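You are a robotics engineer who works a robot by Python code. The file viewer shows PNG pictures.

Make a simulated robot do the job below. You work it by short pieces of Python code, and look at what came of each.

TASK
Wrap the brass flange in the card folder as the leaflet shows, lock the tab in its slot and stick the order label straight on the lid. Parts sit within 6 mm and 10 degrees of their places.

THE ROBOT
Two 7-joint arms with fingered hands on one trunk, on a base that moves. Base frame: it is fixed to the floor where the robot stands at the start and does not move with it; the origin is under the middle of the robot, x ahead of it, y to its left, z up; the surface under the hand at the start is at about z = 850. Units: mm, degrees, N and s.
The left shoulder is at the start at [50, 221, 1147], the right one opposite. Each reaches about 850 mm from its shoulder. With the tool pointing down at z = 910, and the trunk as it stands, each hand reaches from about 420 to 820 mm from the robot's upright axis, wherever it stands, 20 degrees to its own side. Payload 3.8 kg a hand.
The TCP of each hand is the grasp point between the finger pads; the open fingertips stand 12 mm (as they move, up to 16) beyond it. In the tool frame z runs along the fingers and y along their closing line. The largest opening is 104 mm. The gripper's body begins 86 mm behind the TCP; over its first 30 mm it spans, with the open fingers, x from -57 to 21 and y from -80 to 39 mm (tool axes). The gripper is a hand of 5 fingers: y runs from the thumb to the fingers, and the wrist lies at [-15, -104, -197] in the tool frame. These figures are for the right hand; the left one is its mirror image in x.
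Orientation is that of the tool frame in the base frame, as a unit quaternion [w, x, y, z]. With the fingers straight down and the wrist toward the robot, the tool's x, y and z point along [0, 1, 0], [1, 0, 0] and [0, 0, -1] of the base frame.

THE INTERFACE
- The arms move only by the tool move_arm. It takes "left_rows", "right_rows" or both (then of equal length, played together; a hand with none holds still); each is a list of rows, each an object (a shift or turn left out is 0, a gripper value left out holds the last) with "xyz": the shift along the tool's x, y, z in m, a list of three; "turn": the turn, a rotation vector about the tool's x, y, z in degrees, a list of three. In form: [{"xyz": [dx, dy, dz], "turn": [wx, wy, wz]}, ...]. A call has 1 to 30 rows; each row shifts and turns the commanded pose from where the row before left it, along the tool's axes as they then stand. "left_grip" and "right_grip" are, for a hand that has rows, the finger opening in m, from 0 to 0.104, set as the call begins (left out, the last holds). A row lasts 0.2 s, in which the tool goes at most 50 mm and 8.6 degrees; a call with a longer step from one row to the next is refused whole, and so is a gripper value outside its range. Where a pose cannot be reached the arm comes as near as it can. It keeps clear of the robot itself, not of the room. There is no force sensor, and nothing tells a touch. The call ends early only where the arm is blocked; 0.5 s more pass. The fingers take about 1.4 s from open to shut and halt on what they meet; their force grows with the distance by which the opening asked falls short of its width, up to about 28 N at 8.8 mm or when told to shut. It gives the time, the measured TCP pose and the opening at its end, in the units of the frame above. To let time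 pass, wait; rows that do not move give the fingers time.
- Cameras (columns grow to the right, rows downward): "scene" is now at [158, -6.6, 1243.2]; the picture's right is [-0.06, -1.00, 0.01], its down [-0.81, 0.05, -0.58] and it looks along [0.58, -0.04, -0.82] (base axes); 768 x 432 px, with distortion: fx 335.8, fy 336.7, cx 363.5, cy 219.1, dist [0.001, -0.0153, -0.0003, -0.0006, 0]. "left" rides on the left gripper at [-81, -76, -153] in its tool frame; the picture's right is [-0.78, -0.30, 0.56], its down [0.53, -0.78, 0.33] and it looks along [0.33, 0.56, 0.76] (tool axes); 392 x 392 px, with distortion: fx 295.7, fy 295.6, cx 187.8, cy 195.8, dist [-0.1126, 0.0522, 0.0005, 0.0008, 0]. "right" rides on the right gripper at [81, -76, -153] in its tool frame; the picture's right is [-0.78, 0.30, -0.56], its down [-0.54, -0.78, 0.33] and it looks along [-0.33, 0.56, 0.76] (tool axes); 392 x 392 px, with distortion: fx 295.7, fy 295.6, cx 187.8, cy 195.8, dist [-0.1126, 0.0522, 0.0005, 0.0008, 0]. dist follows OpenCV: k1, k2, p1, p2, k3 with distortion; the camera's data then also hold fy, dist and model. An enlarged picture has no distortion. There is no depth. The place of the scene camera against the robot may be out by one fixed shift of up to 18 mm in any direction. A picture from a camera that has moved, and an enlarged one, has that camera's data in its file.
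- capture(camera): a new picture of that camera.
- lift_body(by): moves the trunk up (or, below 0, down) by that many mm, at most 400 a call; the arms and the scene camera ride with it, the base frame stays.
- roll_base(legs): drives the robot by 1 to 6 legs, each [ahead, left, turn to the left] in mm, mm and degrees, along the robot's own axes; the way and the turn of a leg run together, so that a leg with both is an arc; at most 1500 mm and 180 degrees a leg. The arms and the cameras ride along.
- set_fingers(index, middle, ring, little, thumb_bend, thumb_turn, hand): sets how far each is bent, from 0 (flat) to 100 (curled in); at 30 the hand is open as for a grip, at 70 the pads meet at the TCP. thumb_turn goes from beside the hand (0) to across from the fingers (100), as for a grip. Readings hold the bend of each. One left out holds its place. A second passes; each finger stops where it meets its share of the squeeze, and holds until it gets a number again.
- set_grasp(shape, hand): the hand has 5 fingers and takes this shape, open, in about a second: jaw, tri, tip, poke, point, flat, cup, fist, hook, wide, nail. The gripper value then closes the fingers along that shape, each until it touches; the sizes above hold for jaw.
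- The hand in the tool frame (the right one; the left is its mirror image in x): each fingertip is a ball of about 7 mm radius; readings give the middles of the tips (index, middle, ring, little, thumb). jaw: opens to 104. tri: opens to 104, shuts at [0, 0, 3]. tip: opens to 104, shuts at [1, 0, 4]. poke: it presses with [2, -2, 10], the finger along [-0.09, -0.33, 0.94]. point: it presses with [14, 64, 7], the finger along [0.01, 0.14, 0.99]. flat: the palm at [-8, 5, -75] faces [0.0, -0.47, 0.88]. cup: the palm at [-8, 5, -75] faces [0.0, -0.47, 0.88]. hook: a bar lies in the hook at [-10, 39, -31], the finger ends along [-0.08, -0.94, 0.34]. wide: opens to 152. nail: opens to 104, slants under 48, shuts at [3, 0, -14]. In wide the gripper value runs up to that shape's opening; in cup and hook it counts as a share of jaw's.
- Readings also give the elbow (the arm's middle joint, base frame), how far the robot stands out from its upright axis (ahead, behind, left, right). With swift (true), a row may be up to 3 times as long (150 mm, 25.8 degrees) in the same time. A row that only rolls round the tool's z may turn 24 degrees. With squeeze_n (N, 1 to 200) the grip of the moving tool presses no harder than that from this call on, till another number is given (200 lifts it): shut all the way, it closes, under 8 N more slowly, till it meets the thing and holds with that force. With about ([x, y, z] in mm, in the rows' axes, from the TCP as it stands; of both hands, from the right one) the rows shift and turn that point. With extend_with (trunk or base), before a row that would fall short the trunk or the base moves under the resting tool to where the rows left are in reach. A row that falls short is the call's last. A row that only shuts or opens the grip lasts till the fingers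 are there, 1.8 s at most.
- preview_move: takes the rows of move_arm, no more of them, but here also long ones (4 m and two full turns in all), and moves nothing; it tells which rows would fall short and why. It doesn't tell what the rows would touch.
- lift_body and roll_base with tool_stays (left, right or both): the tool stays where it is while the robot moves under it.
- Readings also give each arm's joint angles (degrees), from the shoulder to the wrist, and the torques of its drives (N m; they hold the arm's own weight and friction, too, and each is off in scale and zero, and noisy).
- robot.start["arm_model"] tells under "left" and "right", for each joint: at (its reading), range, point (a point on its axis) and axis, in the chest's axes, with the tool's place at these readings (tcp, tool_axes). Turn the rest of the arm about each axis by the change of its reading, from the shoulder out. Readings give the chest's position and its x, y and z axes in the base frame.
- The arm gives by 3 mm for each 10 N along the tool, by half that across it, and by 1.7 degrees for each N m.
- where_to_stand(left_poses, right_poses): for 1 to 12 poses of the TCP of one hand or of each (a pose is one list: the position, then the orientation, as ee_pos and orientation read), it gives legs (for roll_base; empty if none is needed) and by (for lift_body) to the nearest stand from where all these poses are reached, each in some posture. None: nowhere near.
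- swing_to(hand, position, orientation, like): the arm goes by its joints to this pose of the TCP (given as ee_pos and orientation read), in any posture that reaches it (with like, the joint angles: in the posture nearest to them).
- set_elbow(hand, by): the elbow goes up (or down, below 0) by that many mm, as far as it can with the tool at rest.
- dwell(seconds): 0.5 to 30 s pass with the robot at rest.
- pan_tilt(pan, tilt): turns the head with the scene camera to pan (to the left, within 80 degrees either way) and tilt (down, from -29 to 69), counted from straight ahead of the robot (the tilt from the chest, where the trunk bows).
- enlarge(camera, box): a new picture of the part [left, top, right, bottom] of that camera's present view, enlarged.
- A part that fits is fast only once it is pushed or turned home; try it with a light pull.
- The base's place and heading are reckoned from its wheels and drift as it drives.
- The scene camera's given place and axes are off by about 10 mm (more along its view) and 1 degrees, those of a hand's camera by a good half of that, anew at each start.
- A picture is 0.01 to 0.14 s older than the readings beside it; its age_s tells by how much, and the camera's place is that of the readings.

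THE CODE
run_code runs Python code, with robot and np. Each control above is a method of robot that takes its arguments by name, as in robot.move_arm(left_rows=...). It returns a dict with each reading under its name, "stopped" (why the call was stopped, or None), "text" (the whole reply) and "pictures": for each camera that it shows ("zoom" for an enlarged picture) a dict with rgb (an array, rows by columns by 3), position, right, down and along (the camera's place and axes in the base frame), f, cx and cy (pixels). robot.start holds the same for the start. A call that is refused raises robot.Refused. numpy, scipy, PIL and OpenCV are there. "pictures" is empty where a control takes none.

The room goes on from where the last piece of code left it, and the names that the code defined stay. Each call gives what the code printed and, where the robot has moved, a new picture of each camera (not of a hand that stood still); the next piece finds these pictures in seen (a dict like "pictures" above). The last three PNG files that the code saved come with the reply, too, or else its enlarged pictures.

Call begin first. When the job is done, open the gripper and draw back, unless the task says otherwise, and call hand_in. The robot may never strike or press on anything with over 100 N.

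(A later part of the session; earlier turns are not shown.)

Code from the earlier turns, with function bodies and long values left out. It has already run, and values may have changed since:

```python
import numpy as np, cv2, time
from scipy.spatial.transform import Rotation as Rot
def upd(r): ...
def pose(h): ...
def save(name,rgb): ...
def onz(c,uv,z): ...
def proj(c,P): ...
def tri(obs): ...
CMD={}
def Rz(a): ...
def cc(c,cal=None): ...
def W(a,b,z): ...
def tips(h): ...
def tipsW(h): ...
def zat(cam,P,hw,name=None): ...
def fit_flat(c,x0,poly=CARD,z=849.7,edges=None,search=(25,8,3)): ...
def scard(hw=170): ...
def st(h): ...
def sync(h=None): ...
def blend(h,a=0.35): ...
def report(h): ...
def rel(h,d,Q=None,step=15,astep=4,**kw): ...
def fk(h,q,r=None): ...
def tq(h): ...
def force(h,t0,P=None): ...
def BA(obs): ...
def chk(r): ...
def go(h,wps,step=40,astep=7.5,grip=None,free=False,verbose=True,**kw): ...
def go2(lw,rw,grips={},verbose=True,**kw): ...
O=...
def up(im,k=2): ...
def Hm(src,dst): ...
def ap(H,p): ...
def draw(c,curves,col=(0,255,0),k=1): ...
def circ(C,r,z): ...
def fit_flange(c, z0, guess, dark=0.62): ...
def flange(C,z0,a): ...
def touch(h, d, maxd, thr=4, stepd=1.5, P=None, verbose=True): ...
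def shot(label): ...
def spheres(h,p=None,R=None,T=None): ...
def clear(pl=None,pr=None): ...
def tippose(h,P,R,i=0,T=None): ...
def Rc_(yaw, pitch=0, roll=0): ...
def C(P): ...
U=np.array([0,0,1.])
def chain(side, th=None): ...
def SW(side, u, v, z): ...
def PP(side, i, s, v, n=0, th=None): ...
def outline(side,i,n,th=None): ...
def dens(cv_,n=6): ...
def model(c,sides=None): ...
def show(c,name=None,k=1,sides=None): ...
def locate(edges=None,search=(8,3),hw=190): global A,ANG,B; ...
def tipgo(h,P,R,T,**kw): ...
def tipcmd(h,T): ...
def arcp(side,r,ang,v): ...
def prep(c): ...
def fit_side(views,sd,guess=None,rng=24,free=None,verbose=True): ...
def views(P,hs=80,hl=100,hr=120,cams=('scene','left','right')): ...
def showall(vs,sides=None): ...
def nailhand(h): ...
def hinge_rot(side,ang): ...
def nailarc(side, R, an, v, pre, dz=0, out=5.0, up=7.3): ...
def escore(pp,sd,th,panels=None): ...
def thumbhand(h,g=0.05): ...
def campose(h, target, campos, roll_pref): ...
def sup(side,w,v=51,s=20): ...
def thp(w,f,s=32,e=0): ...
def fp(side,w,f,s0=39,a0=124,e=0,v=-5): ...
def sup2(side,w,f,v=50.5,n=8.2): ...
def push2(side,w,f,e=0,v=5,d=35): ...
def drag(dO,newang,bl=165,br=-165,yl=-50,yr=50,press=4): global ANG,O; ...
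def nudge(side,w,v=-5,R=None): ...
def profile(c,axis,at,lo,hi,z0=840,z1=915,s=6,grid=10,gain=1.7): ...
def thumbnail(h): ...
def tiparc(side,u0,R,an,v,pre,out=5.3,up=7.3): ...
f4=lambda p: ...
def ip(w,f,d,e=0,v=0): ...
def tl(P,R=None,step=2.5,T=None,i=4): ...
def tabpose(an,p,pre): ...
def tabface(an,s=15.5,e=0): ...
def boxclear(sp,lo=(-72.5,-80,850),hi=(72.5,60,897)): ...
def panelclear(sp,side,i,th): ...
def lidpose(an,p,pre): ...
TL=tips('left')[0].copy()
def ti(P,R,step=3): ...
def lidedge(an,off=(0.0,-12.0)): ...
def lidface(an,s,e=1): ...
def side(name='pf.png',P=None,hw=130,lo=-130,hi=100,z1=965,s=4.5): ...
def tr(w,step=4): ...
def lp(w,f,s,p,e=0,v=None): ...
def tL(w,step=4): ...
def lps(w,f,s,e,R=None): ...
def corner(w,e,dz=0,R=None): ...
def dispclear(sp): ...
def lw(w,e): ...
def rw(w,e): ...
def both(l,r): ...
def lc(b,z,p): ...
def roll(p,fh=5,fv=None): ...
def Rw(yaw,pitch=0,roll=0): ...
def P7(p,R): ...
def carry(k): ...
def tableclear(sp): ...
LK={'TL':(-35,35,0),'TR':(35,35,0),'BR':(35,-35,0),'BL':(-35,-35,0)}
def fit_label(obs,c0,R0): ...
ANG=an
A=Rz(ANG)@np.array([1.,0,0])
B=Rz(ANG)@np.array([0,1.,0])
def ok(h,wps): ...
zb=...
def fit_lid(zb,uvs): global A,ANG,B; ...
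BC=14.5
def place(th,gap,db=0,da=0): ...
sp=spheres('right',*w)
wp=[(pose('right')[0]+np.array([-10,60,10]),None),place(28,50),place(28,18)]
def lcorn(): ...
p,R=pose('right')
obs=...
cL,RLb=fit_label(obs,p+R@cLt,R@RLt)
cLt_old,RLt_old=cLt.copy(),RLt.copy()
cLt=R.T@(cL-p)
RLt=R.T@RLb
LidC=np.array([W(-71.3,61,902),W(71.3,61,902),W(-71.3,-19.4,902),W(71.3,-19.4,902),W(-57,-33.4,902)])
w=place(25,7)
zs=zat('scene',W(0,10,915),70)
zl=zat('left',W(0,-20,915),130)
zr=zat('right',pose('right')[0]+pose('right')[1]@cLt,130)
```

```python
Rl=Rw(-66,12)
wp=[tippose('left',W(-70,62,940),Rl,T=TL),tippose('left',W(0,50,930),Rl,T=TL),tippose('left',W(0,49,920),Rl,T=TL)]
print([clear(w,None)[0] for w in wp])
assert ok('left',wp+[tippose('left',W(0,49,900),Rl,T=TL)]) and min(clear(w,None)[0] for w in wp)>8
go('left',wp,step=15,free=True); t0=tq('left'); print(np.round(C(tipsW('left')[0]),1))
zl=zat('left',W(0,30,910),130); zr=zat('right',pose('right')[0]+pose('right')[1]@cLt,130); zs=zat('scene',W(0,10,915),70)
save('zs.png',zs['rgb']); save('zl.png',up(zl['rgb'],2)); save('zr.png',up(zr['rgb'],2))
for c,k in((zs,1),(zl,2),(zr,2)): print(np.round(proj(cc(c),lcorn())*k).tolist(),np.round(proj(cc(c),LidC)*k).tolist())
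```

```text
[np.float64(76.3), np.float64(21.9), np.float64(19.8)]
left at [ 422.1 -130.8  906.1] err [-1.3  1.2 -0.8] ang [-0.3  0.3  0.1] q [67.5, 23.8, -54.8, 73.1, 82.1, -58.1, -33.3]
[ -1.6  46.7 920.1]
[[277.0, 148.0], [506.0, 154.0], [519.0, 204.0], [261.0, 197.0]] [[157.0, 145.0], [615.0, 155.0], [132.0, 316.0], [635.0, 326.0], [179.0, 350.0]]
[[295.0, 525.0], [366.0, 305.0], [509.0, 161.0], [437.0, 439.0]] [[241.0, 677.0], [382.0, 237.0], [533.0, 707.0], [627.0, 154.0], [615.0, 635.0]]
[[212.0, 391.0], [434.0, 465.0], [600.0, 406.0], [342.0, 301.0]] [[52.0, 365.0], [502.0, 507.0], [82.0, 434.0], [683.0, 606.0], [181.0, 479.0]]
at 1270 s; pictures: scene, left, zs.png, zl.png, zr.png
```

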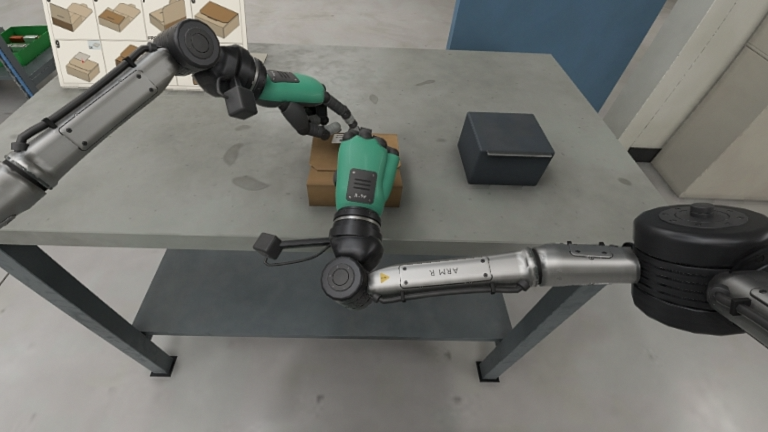

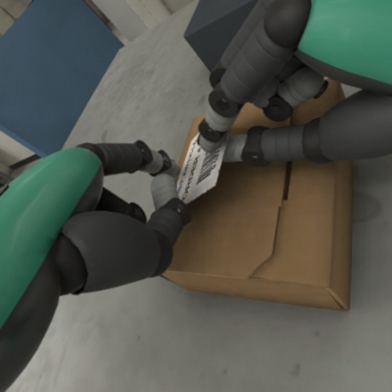

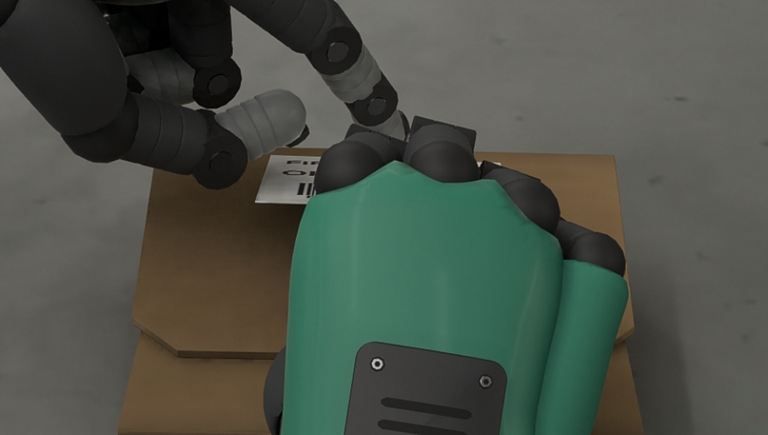

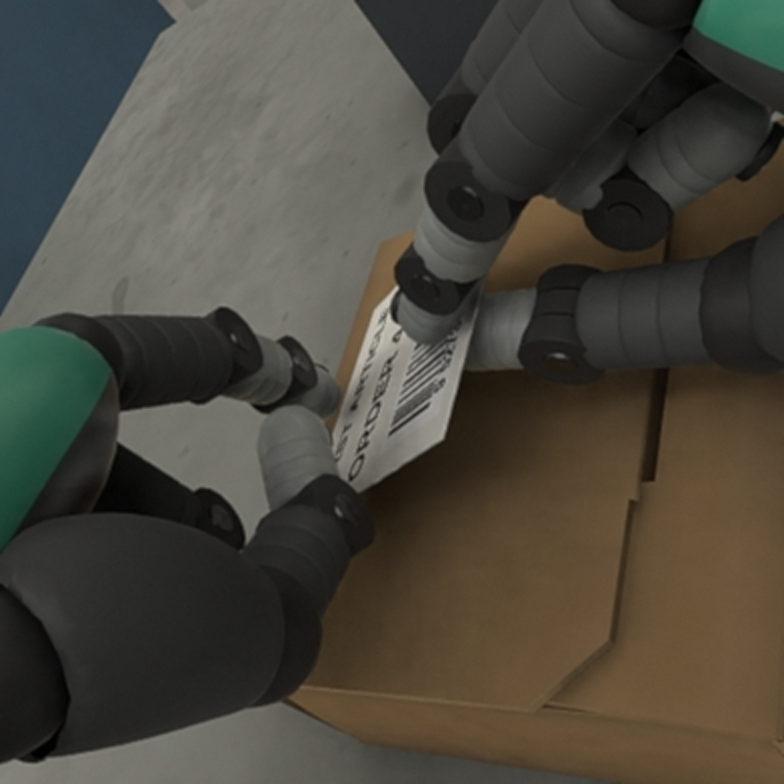

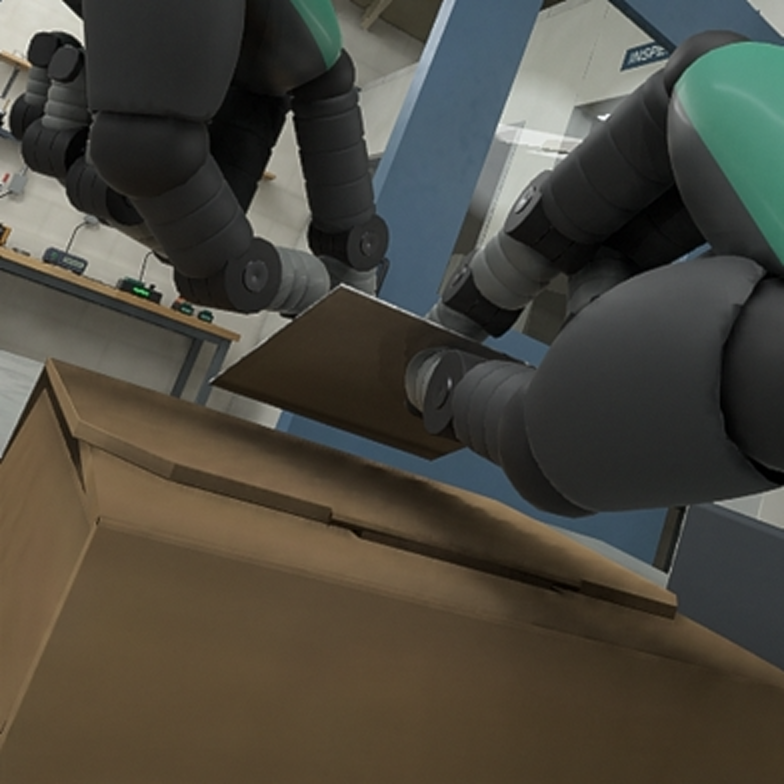

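```python
p,R=pose('right')
obs=[(zs,'TL',(270,155)),(zs,'BL',(255,202)),(zs,'TR',(501,162)),(zl,'BL',(222,220)),(zr,'TL',(106.5,191)),(zr,'BL',(171,142)),(zr,'TR',(216.5,230))]
cL,RLb=fit_label(obs,p+R@cLt,R@RLt); cLt=R.T@(cL-p); RLt=R.T@RLb
print(np.round([C(q) for q in lcorn()],1))
for uv in[(615.5,156),(133,324),(635,335),(179,351)]: print(np.round(C(onz(cc(zs),uv,902)),1))
print(np.round(C(onz(cc(zl),(541/2,708/2),902)),1),np.round(C(onz(cc(zl),(382/2,241/2),902)),1),np.round(C(onz(cc(zl),(611/2,640/2),902)),1))
save('zs.png',up(np.asarray(zs['rgb'])[100:380,100:680],2))
```

```text
res 0.85
[[-35.6  46.8 910. ]
 [ 34.4  46.3 909.5]
 [ 34.2 -16.6 940.1]
 [-35.8 -16.2 940.6]]
[ 71.5  60.5 902. ]
[-70.7 -22.8 902. ]
[ 71.  -23.3 902. ]
[-57.  -33.7 902. ]
[-71.4 -21.1 902. ] [ 69.5  60.5 902. ] [-57.9 -32.7 902. ]
at 1270 s; pictures: zs.png
```

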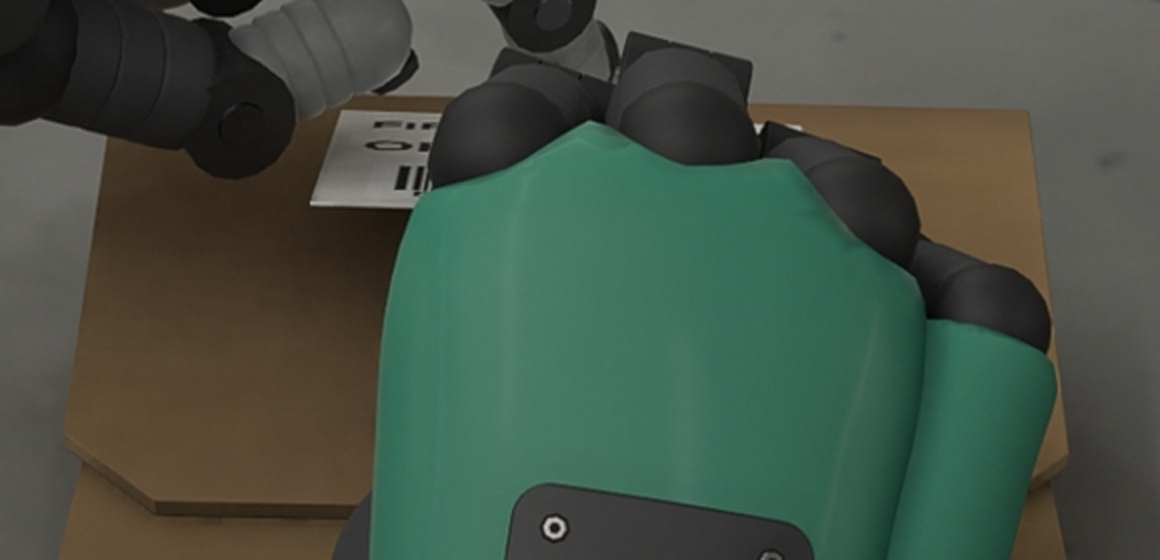

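```python
rel('right',B*2.5+A*0.5-U*3.5,step=2.5,verbose=False); rel('right',-U*3.5,step=1.5,verbose=False)
print(np.round([C(q) for q in lcorn()],1))
z1=zat('right',W(0,40,905),110)
for z_ in(914,911,909,907): tL(tippose('left',W(0.5,48.5,z_),Rl,T=TL),step=2.5)
zl=zat('left',W(0,30,910),130); zr=zat('right',W(0,40,905),110); zs=zat('scene',W(0,10,915),70)
save('zs.png',zs['rgb']); save('zl.png',up(zl['rgb'],2)); save('zr.png',np.hstack([up(z1['rgb'],2),up(zr['rgb'],2)]))
```

```text
[[-35.1  48.1 904.4]
 [ 34.9  48.  903.9]
 [ 35.  -15.1 934.2]
 [-35.  -15.  934.6]]
L [  0.5  48.5 914. ] [ -0.8  47.2 915. ] [ 0.5 -0.8 -0.8]
L [  0.5  48.5 911. ] [ -1.5  48.2 911.4] [ 1.  -0.4 -0.7]
L [  0.5  48.5 909. ] [ -0.8  48.5 908.5] [1.2 0.4 1.6]
L [  0.5  48.5 907. ] [  0.1  49.4 909. ] [0.7 0.1 2.9]
at 1274 s; pictures: scene, right, left, zs.png, zl.png, zr.png
```

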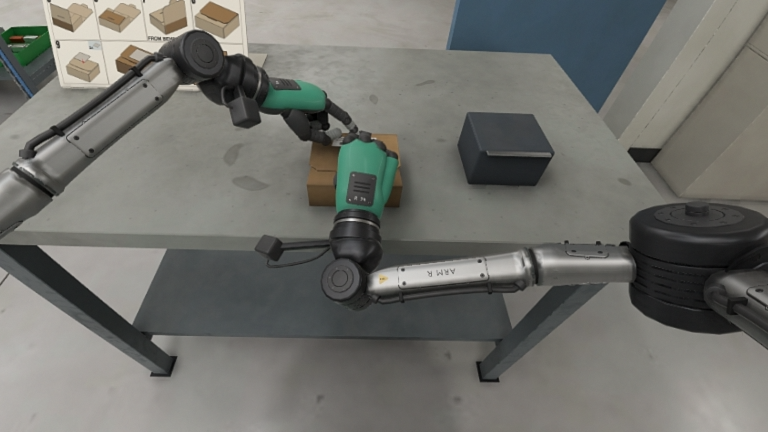

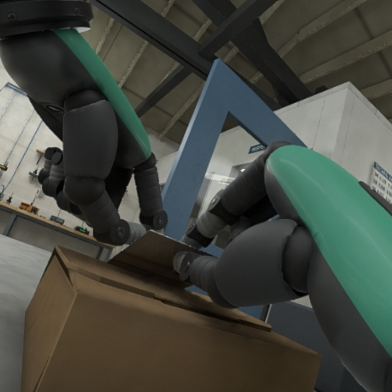

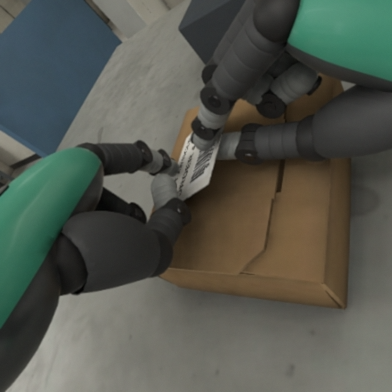

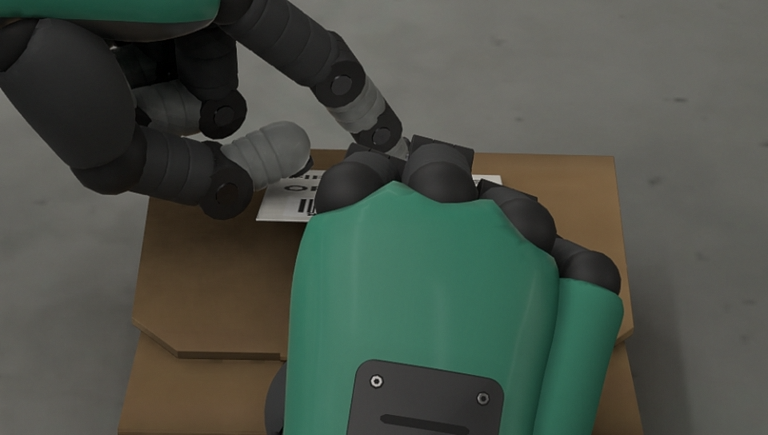

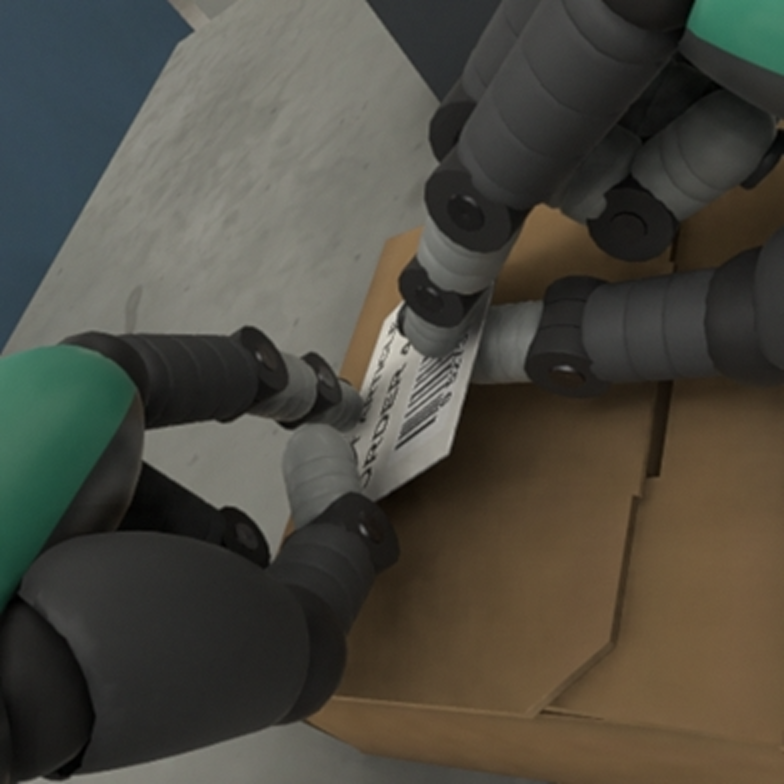

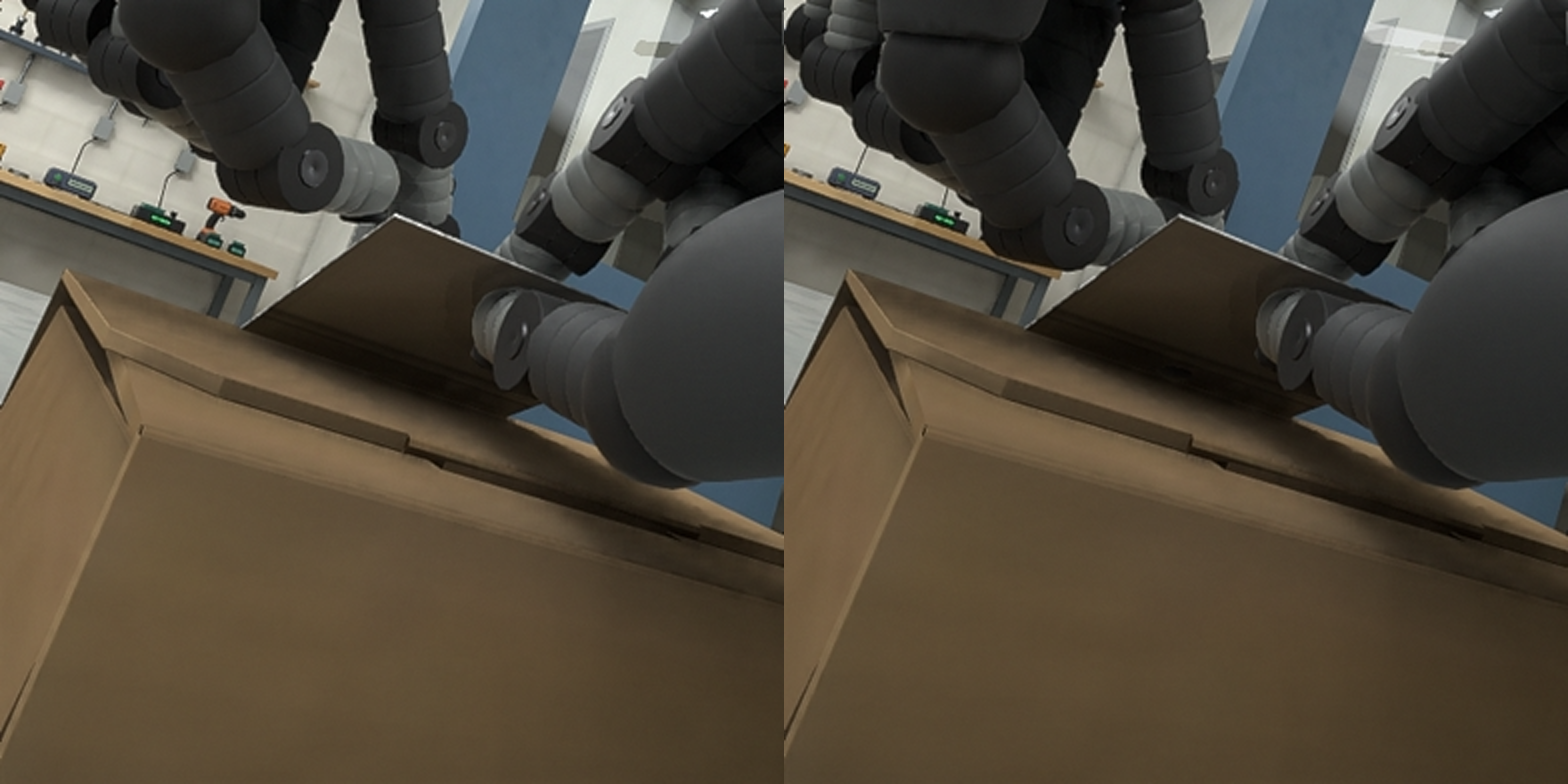

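```python
print('TR',np.round(C(onz(cc(zs),(500.5,176),902.3)),1),'lid',np.round(C(onz(cc(zs),(615,156),902)),1))
print('BL',np.round(C(tri([(cc(zs),(256,220)),(cc(zl),(451/2,453/2)),(cc(zr),((1180-784)/2,213/2))])[0]),1))
tL(tippose('left',W(0.5,48,913),Rl,T=TL),step=3); tL(tippose('left',W(0.5,44.5,914),Rl,T=TL),step=3)
for z_ in(911,908.5): tL(tippose('left',W(0.5,44.5,z_),Rl,T=TL),step=2.5)
zl=zat('left',W(0,30,910),130); zs=zat('scene',W(0,10,915),70)
save('zs.png',zs['rgb']); save('zl.png',up(zl['rgb'],2))
```

```text
TR [ 35.1  49.1 902.3] lid [ 71.4  61.1 902. ]
BL [-35.6 -14.  933.8]
L [  0.5  48.  913. ] [ -2.2  47.8 911.4] [ 1.  -0.8 -0.1]
L [  0.5  44.5 914. ] [ -2.1  43.5 912.5] [1.3 0.6 0.8]
L [  0.5  44.5 911. ] [ -0.4  44.1 911.7] [1.8 0.8 2.1]
L [  0.5  44.5 908.5] [ -0.6  43.7 910.7] [0.5 1.3 4.2]
at 1277 s; pictures: scene, left, zs.png, zl.png
```

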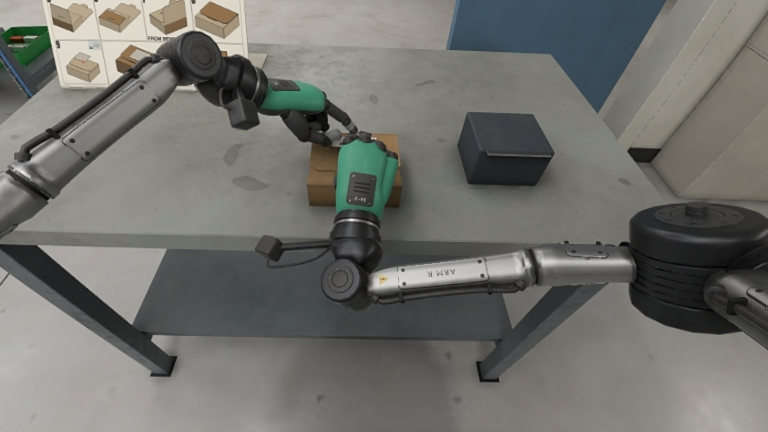

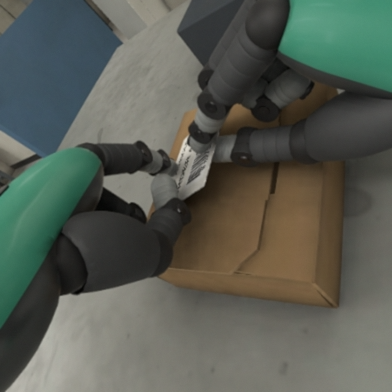

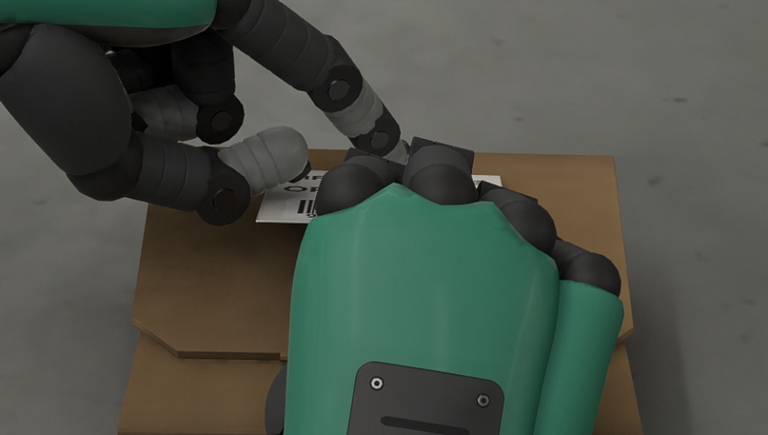

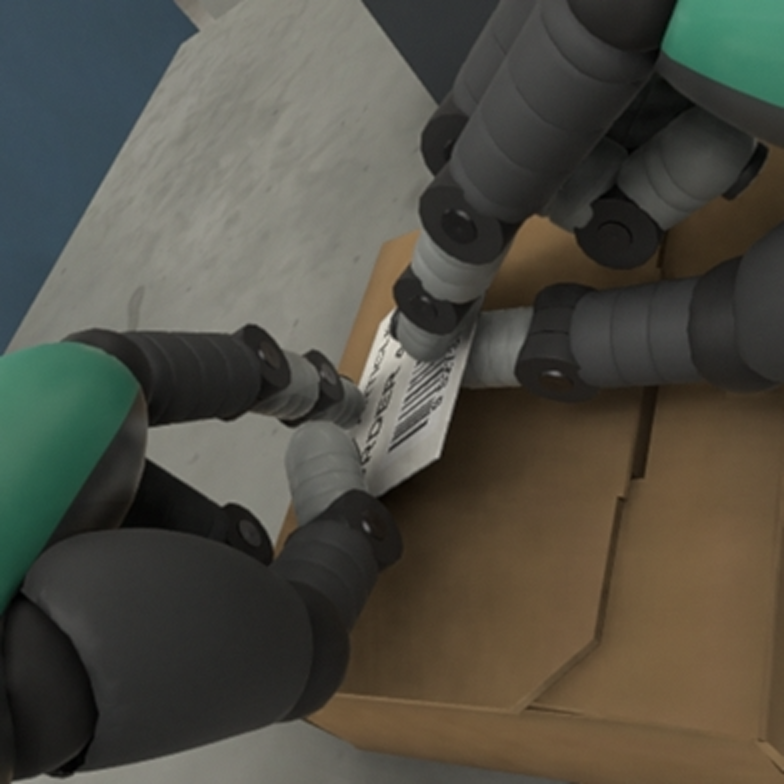

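```python
t0r=tq('right')
pr,Rr=CMD['right']
go2([tippose('left',W(0.5,44.5,908),Rl,T=TL)]*4,[(pr+U*k,Rr) for k in(0.5,1,1.5,1.5)],grips={'right':0.006},verbose=False)
print(tips('right')[[0,4]],np.round(force('right',t0r),1))
z1=zat('left',W(0,30,910),130)
n=10
go2([tippose('left',W(0.5,44.5,908-3.5*min(1,(i+1)/6)),Rl,T=TL) for i in range(n)],[(pr+U*1.5-B*3.2*(i+1),Rr) for i in range(n)],verbose=False)
print(np.round(C(tipsW('left')[0]),1),np.round(force('left',t0,tipsW('left')[0]),1),np.round(force('right',t0r),1))
zl=zat('left',W(0,30,910),130); zr=zat('right',W(0,20,905),120)
save('zl.png',np.hstack([up(z1['rgb'],2),up(zl['rgb'],2)])); save('zr.png',up(zr['rgb'],2))
```

```text
[[  1.2   8.2   3.8]
 [  0.9 -11.2   2. ]] [ 0.3  1.  -0.3]
[ -0.   42.3 908.4] [0.4 0.9 7.1] [1.  0.5 0.6]
at 1281 s; pictures: scene, right, zl.png, zr.png
```

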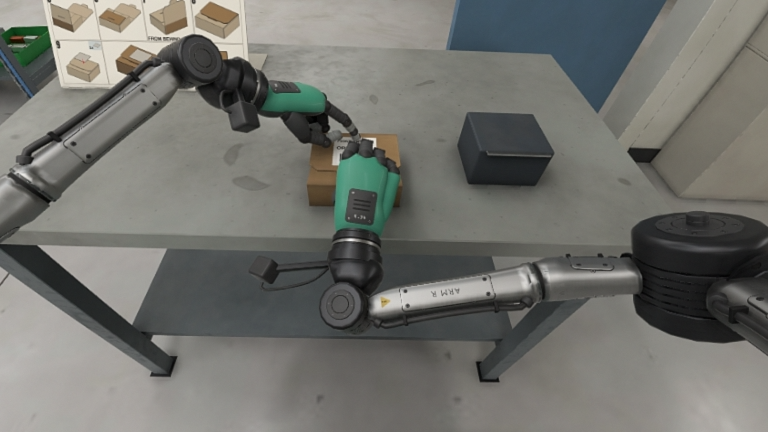

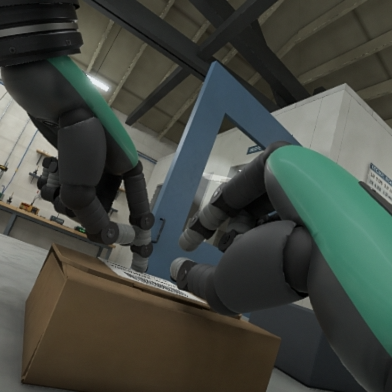

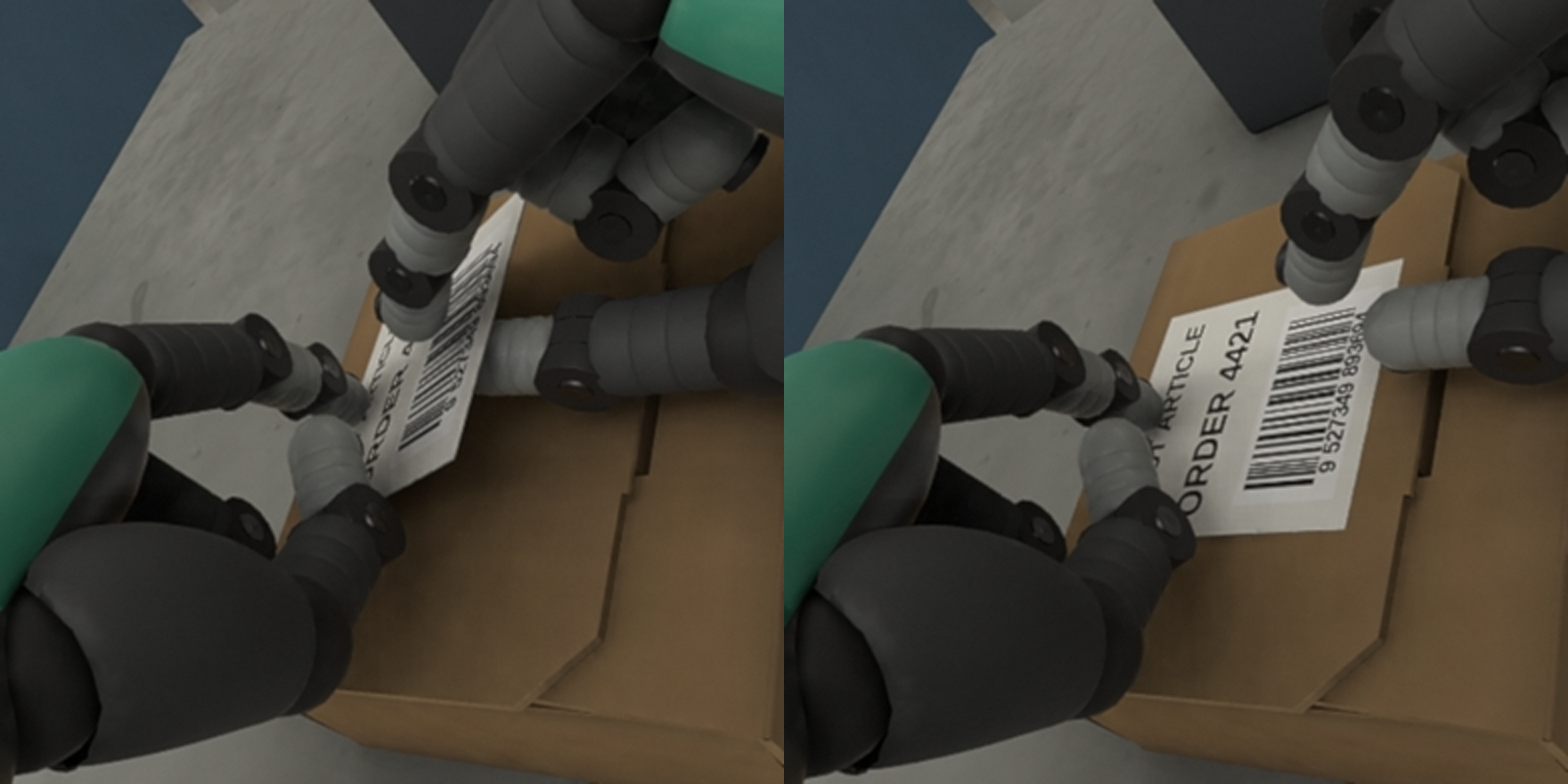

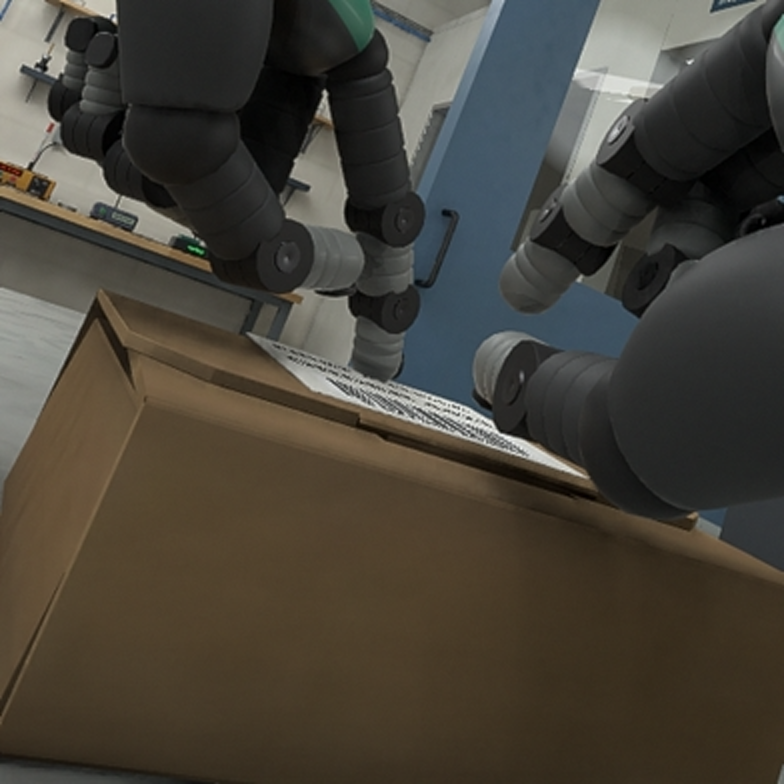

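```python
pr,Rr=CMD['right']
wp=[(pr+U*20-B*20,Rr),(pr+U*45-B*45+A*60,Rr),(pr+U*55-B*60+A*190,Rr)]
print([dispclear(spheres('right',*w)) for w in wp])
if ok('right',wp): go('right',wp,step=15,free=True)
def top(z,s=5):
    c=cc(z); aa=-85+np.arange(170*s)/s; bb=75-np.arange(150*s)/s; Bb,Aa=np.meshgrid(bb,aa,indexing='ij')
    Q=np.c_[Aa.ravel(),Bb.ravel(),np.full(Aa.size,902.2)]@Rz(ANG).T+[O[0],O[1],0]
    uv=proj(c,Q).reshape(Aa.shape+(2,)).astype(np.float32); im=np.clip(cv2.remap(np.asarray(c['rgb']),uv[...,0],uv[...,1],cv2.INTER_CUBIC)*1.25,0,255).astype(np.uint8)
    f=lambda a,b:(int(round((a+85)*s)),int(round((75-b)*s)))
    for a,b in[(-35,BC+35),(35,BC+35),(35,BC-35),(-35,BC-35),(-71.3,61),(71.3,61),(-71.3,-19.4),(71.3,-19.4),(-57,-33.4),(57,-33.4)]: cv2.drawMarker(im,f(a,b),(255,0,0),0,14,1)
    return im
zs=zat('scene',W(0,5,900),70); save('top.png',top(zs))
```

```text
[np.float64(147.9), np.float64(118.6), np.float64(68.4)]
right at [ 266.7 -364.5  985.4] err [-1.8 -1.6  0.9] ang [ 0.   0.  -0.2] q [53.6, 71.5, -93.2, 137.4, -61.6, -92.3, 116.5]
at 1286 s; pictures: scene, right, left, top.png
```

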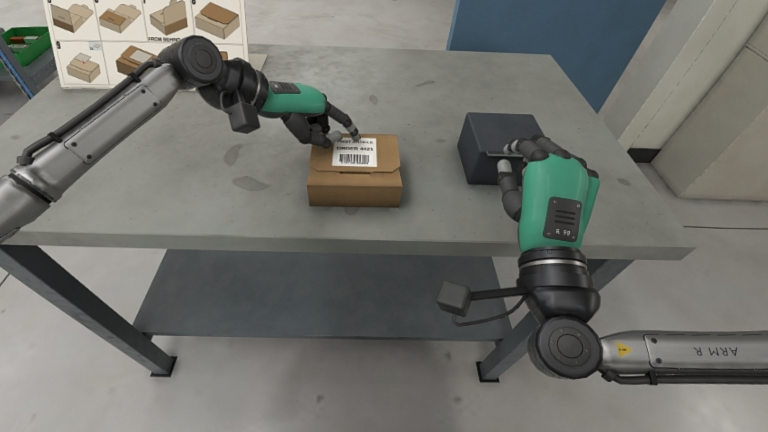

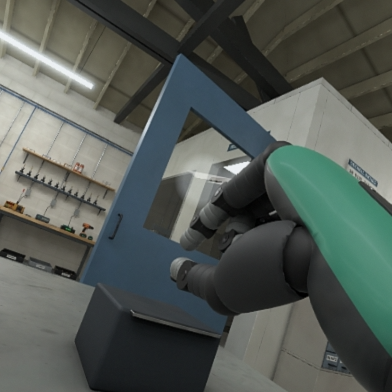

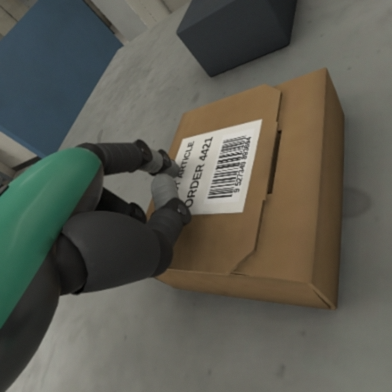

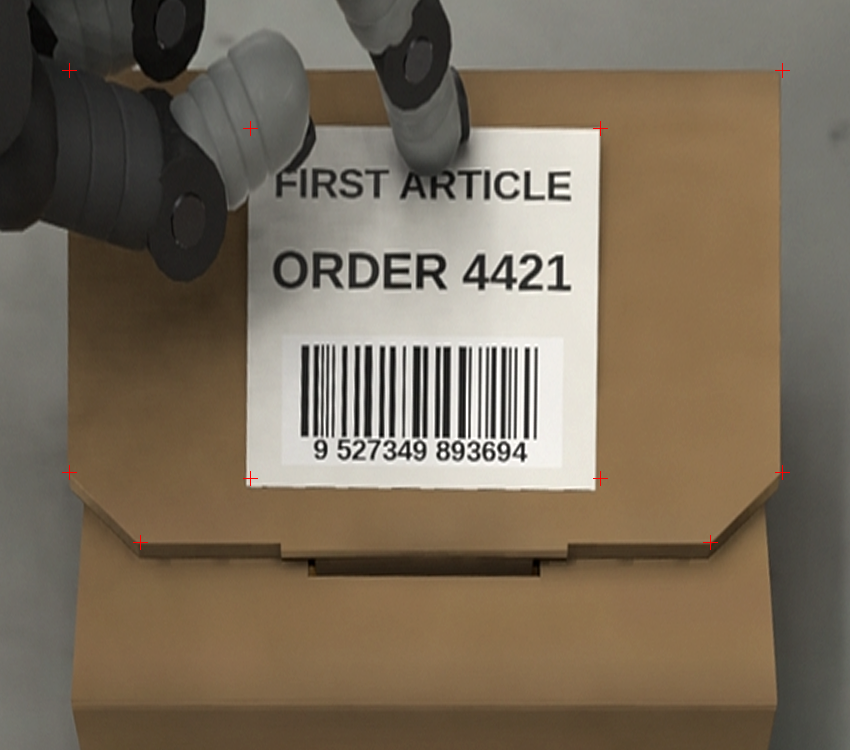

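```python
def press(a,b,zc=899.5,hold=0.6,verbose=True):
    go('left',[tippose('left',W(a,b,917),Rl,T=TL)],step=15,verbose=False)
    go('left',[tippose('left',W(a,b,910),Rl,T=TL),tippose('left',W(a,b,zc),Rl,T=TL)],step=4,verbose=False)
    upd(robot.dwell(seconds=hold)); P=tipsW('left')[0]; F=force('left',t0,P)
    go('left',[tippose('left',W(a,b,917),Rl,T=TL)],step=6,verbose=False)
    if verbose: print((a,b),np.round(C(P),1),np.round(F,1))
tL(tippose('left',W(0.5,44,900),Rl,T=TL),step=2.5); upd(robot.dwell(seconds=1))
tL(tippose('left',W(0.5,44,917),Rl,T=TL),step=5)
press(0,14,898,2)
for a,b in[(0,-13),(-27,14),(27,14),(27,41),(27,-13),(-27,-13),(-27,41)]: press(a,b,hold=1)
go('left',[tippose('left',W(-110,50,940),Rl,T=TL)],step=20,free=True)
zs=zat('scene',W(0,5,900),70); save('top.png',top(zs))
```

```text
L [  0.5  44.  900. ] [  0.9  43.  909.1] [-1.6  3.7 11.4]
L [  0.5  44.  917. ] [ -5.4  41.3 914.6] [ 1.3 -2.  -1.3]
(0, 14) [  0.2  12.8 907.1] [-2.5  5.1 13.6]
(0, -13) [  0.5 -13.3 907.3] [-2.   2.4  9.9]
(-27, 14) [-26.9  13.3 907.6] [-0.5  1.5  8.3]
(27, 14) [ 30.5  13.7 907. ] [-2.3  2.9  9.2]
(27, 41) [ 26.9  41.5 906.6] [-1.3  3.3 10. ]
(27, -13) [ 26.8 -12.7 905.1] [-2.2  2.7  9.4]
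(-27, -13) [-27.  -14.7 907.5] [-1.9  1.1  9.1]
(-27, 41) [-27.7  42.1 907.9] [-0.8  2.   9.4]
left at [438.2 -23.3 928.4] err [ 0.1 -0.3  1.5] ang [ 0. -0.  0.] q [67.6, 32.9, -48.8, 70.8, 90.9, -65.1, -44.5]
at 1329 s; pictures: scene, left, top.png
```

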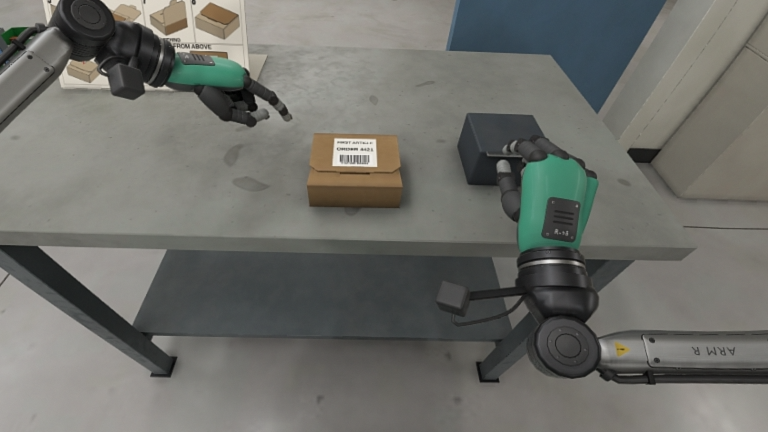

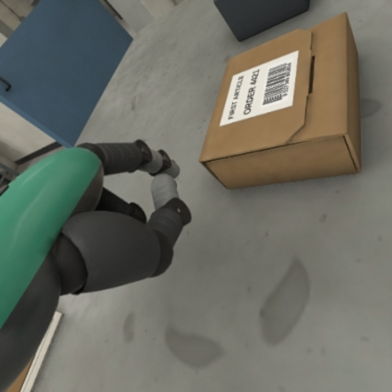

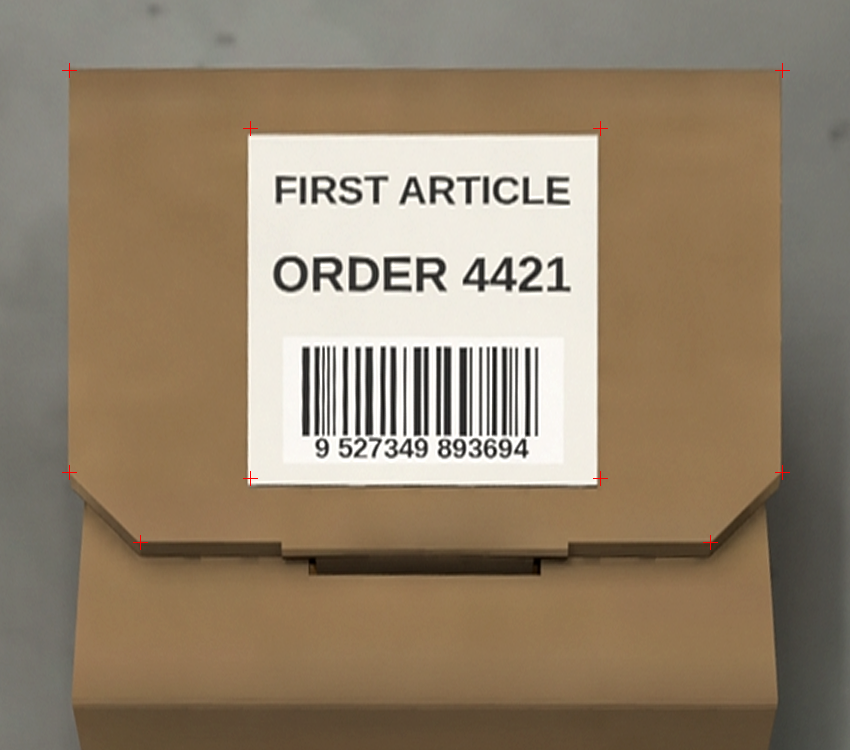

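```python
go('left',[tippose('left',W(-14,28,930),Rl,T=TL)],step=20,free=True,verbose=False)
for a,b in[(-14,28),(14,28),(14,0),(-14,0)]: press(a,b,898,1.5)
go('left',[tippose('left',W(0,12,917),Rl,T=TL)],step=15,verbose=False)
tL(tippose('left',W(0,12,905),Rl,T=TL),step=3)
for b in(14,16,18): tL(tippose('left',W(0,b,905),Rl,T=TL),step=2)
tL(tippose('left',W(0,18,918),Rl,T=TL),step=5)
go('left',[tippose('left',W(-110,50,940),Rl,T=TL)],step=20,free=True)
zs2=zat('scene',W(0,5,900),70); save('top.png',np.hstack([top(zs,4),top(zs2,4)]))
```

```text
(-14, 28) [-14.5  29.2 907.9] [-1.4  1.6 11.2]
(14, 28) [ 15.6  28.7 908.3] [-1.2  2.2 12. ]
(14, 0) [ 15.7   1.8 908.5] [-3.4  4.5 13.1]
(-14, 0) [-12.7  -0.4 907.1] [-2.6  2.9 12.4]
L [  0.  12. 905.] [ -0.6  12.1 908.5] [-0.7  1.2  3.9]
L [ -0.  14. 905.] [  0.6  11.2 907.8] [-1.7  1.3  5.6]
L [  0.  16. 905.] [ -0.4  13.4 906.8] [-1.6  0.1  4.8]
L [ -0.  18. 905.] [ -0.   15.6 908.9] [-2.3  0.   4.5]
L [ -0.  18. 918.] [ -1.4  17.8 916.6] [ 1.4 -2.7 -1.6]
left at [439.8 -23.3 927.5] err [ 1.7 -0.3  0.6] ang [0.  0.1 0. ] q [67.5, 32.5, -48.4, 70.2, 90.6, -65.3, -44.9]
at 1358 s; pictures: scene, top.png
```

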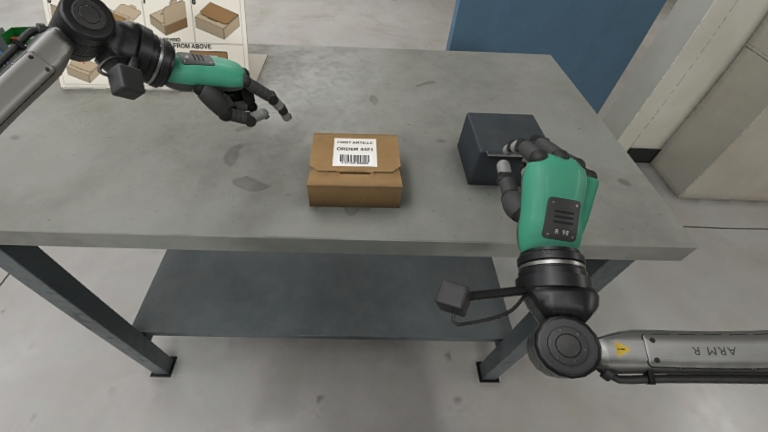

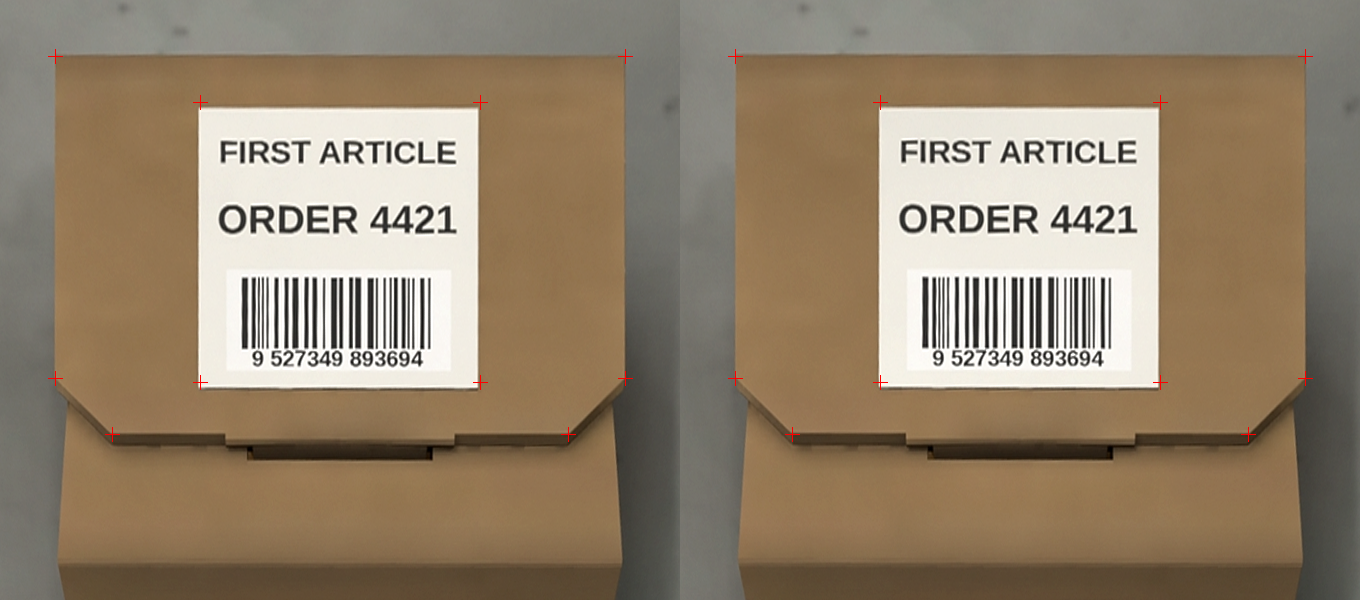

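```python
wl_=[tippose('left',np.array([380,90,985.]),Rw(-60,12),T=TL)]
if ok('left',wl_): go('left',wl_,step=25,free=True)
wp=[(np.array([310,-280,1005.]),Rw(-7,35)),(np.array([300,-190,1005.]),Rw(-7,0))]
assert ok('right',wp); go('right',wp,step=20,astep=6,free=True)
upd(robot.set_grasp(shape='wide',hand='right')); upd(robot.dwell(seconds=1.5)); print(np.round(tipsW('right')))
r=robot.roll_base(legs=[[115,0,0]]); upd(r); print(r['stopped'],r['robot x, y, heading']); sync()
upd(robot.pan_tilt(pan=-8,tilt=50))
zr=zat('right',W(0,0,900),150); save('zr.png',up(zr['rgb'],2)); save('top.png',top(zr,4))
```

```text
left at [359.8 150.7 970.5] err [-0.4  0.2 -1.4] ang [0.1 0.  0.1] q [54.9, 62.0, -35.5, 88.9, 105.2, -69.0, -46.8]
right at [ 300.5 -189.6 1004.3] err [ 0.5  0.4 -0.7] ang [-0.2 -0.2  0. ] q [81.2, 33.2, -65.9, 116.5, 45.8, -103.3, 75.3]
[[ 383. -194. 1019.]
 [ 382. -210. 1019.]
 [ 382. -226. 1021.]
 [ 372. -244. 1042.]
 [ 217. -179. 1019.]]
None [-73.1, -133.2, -0.1]
at 1368 s; pictures: scene, right, left, zr.png, top.png
```

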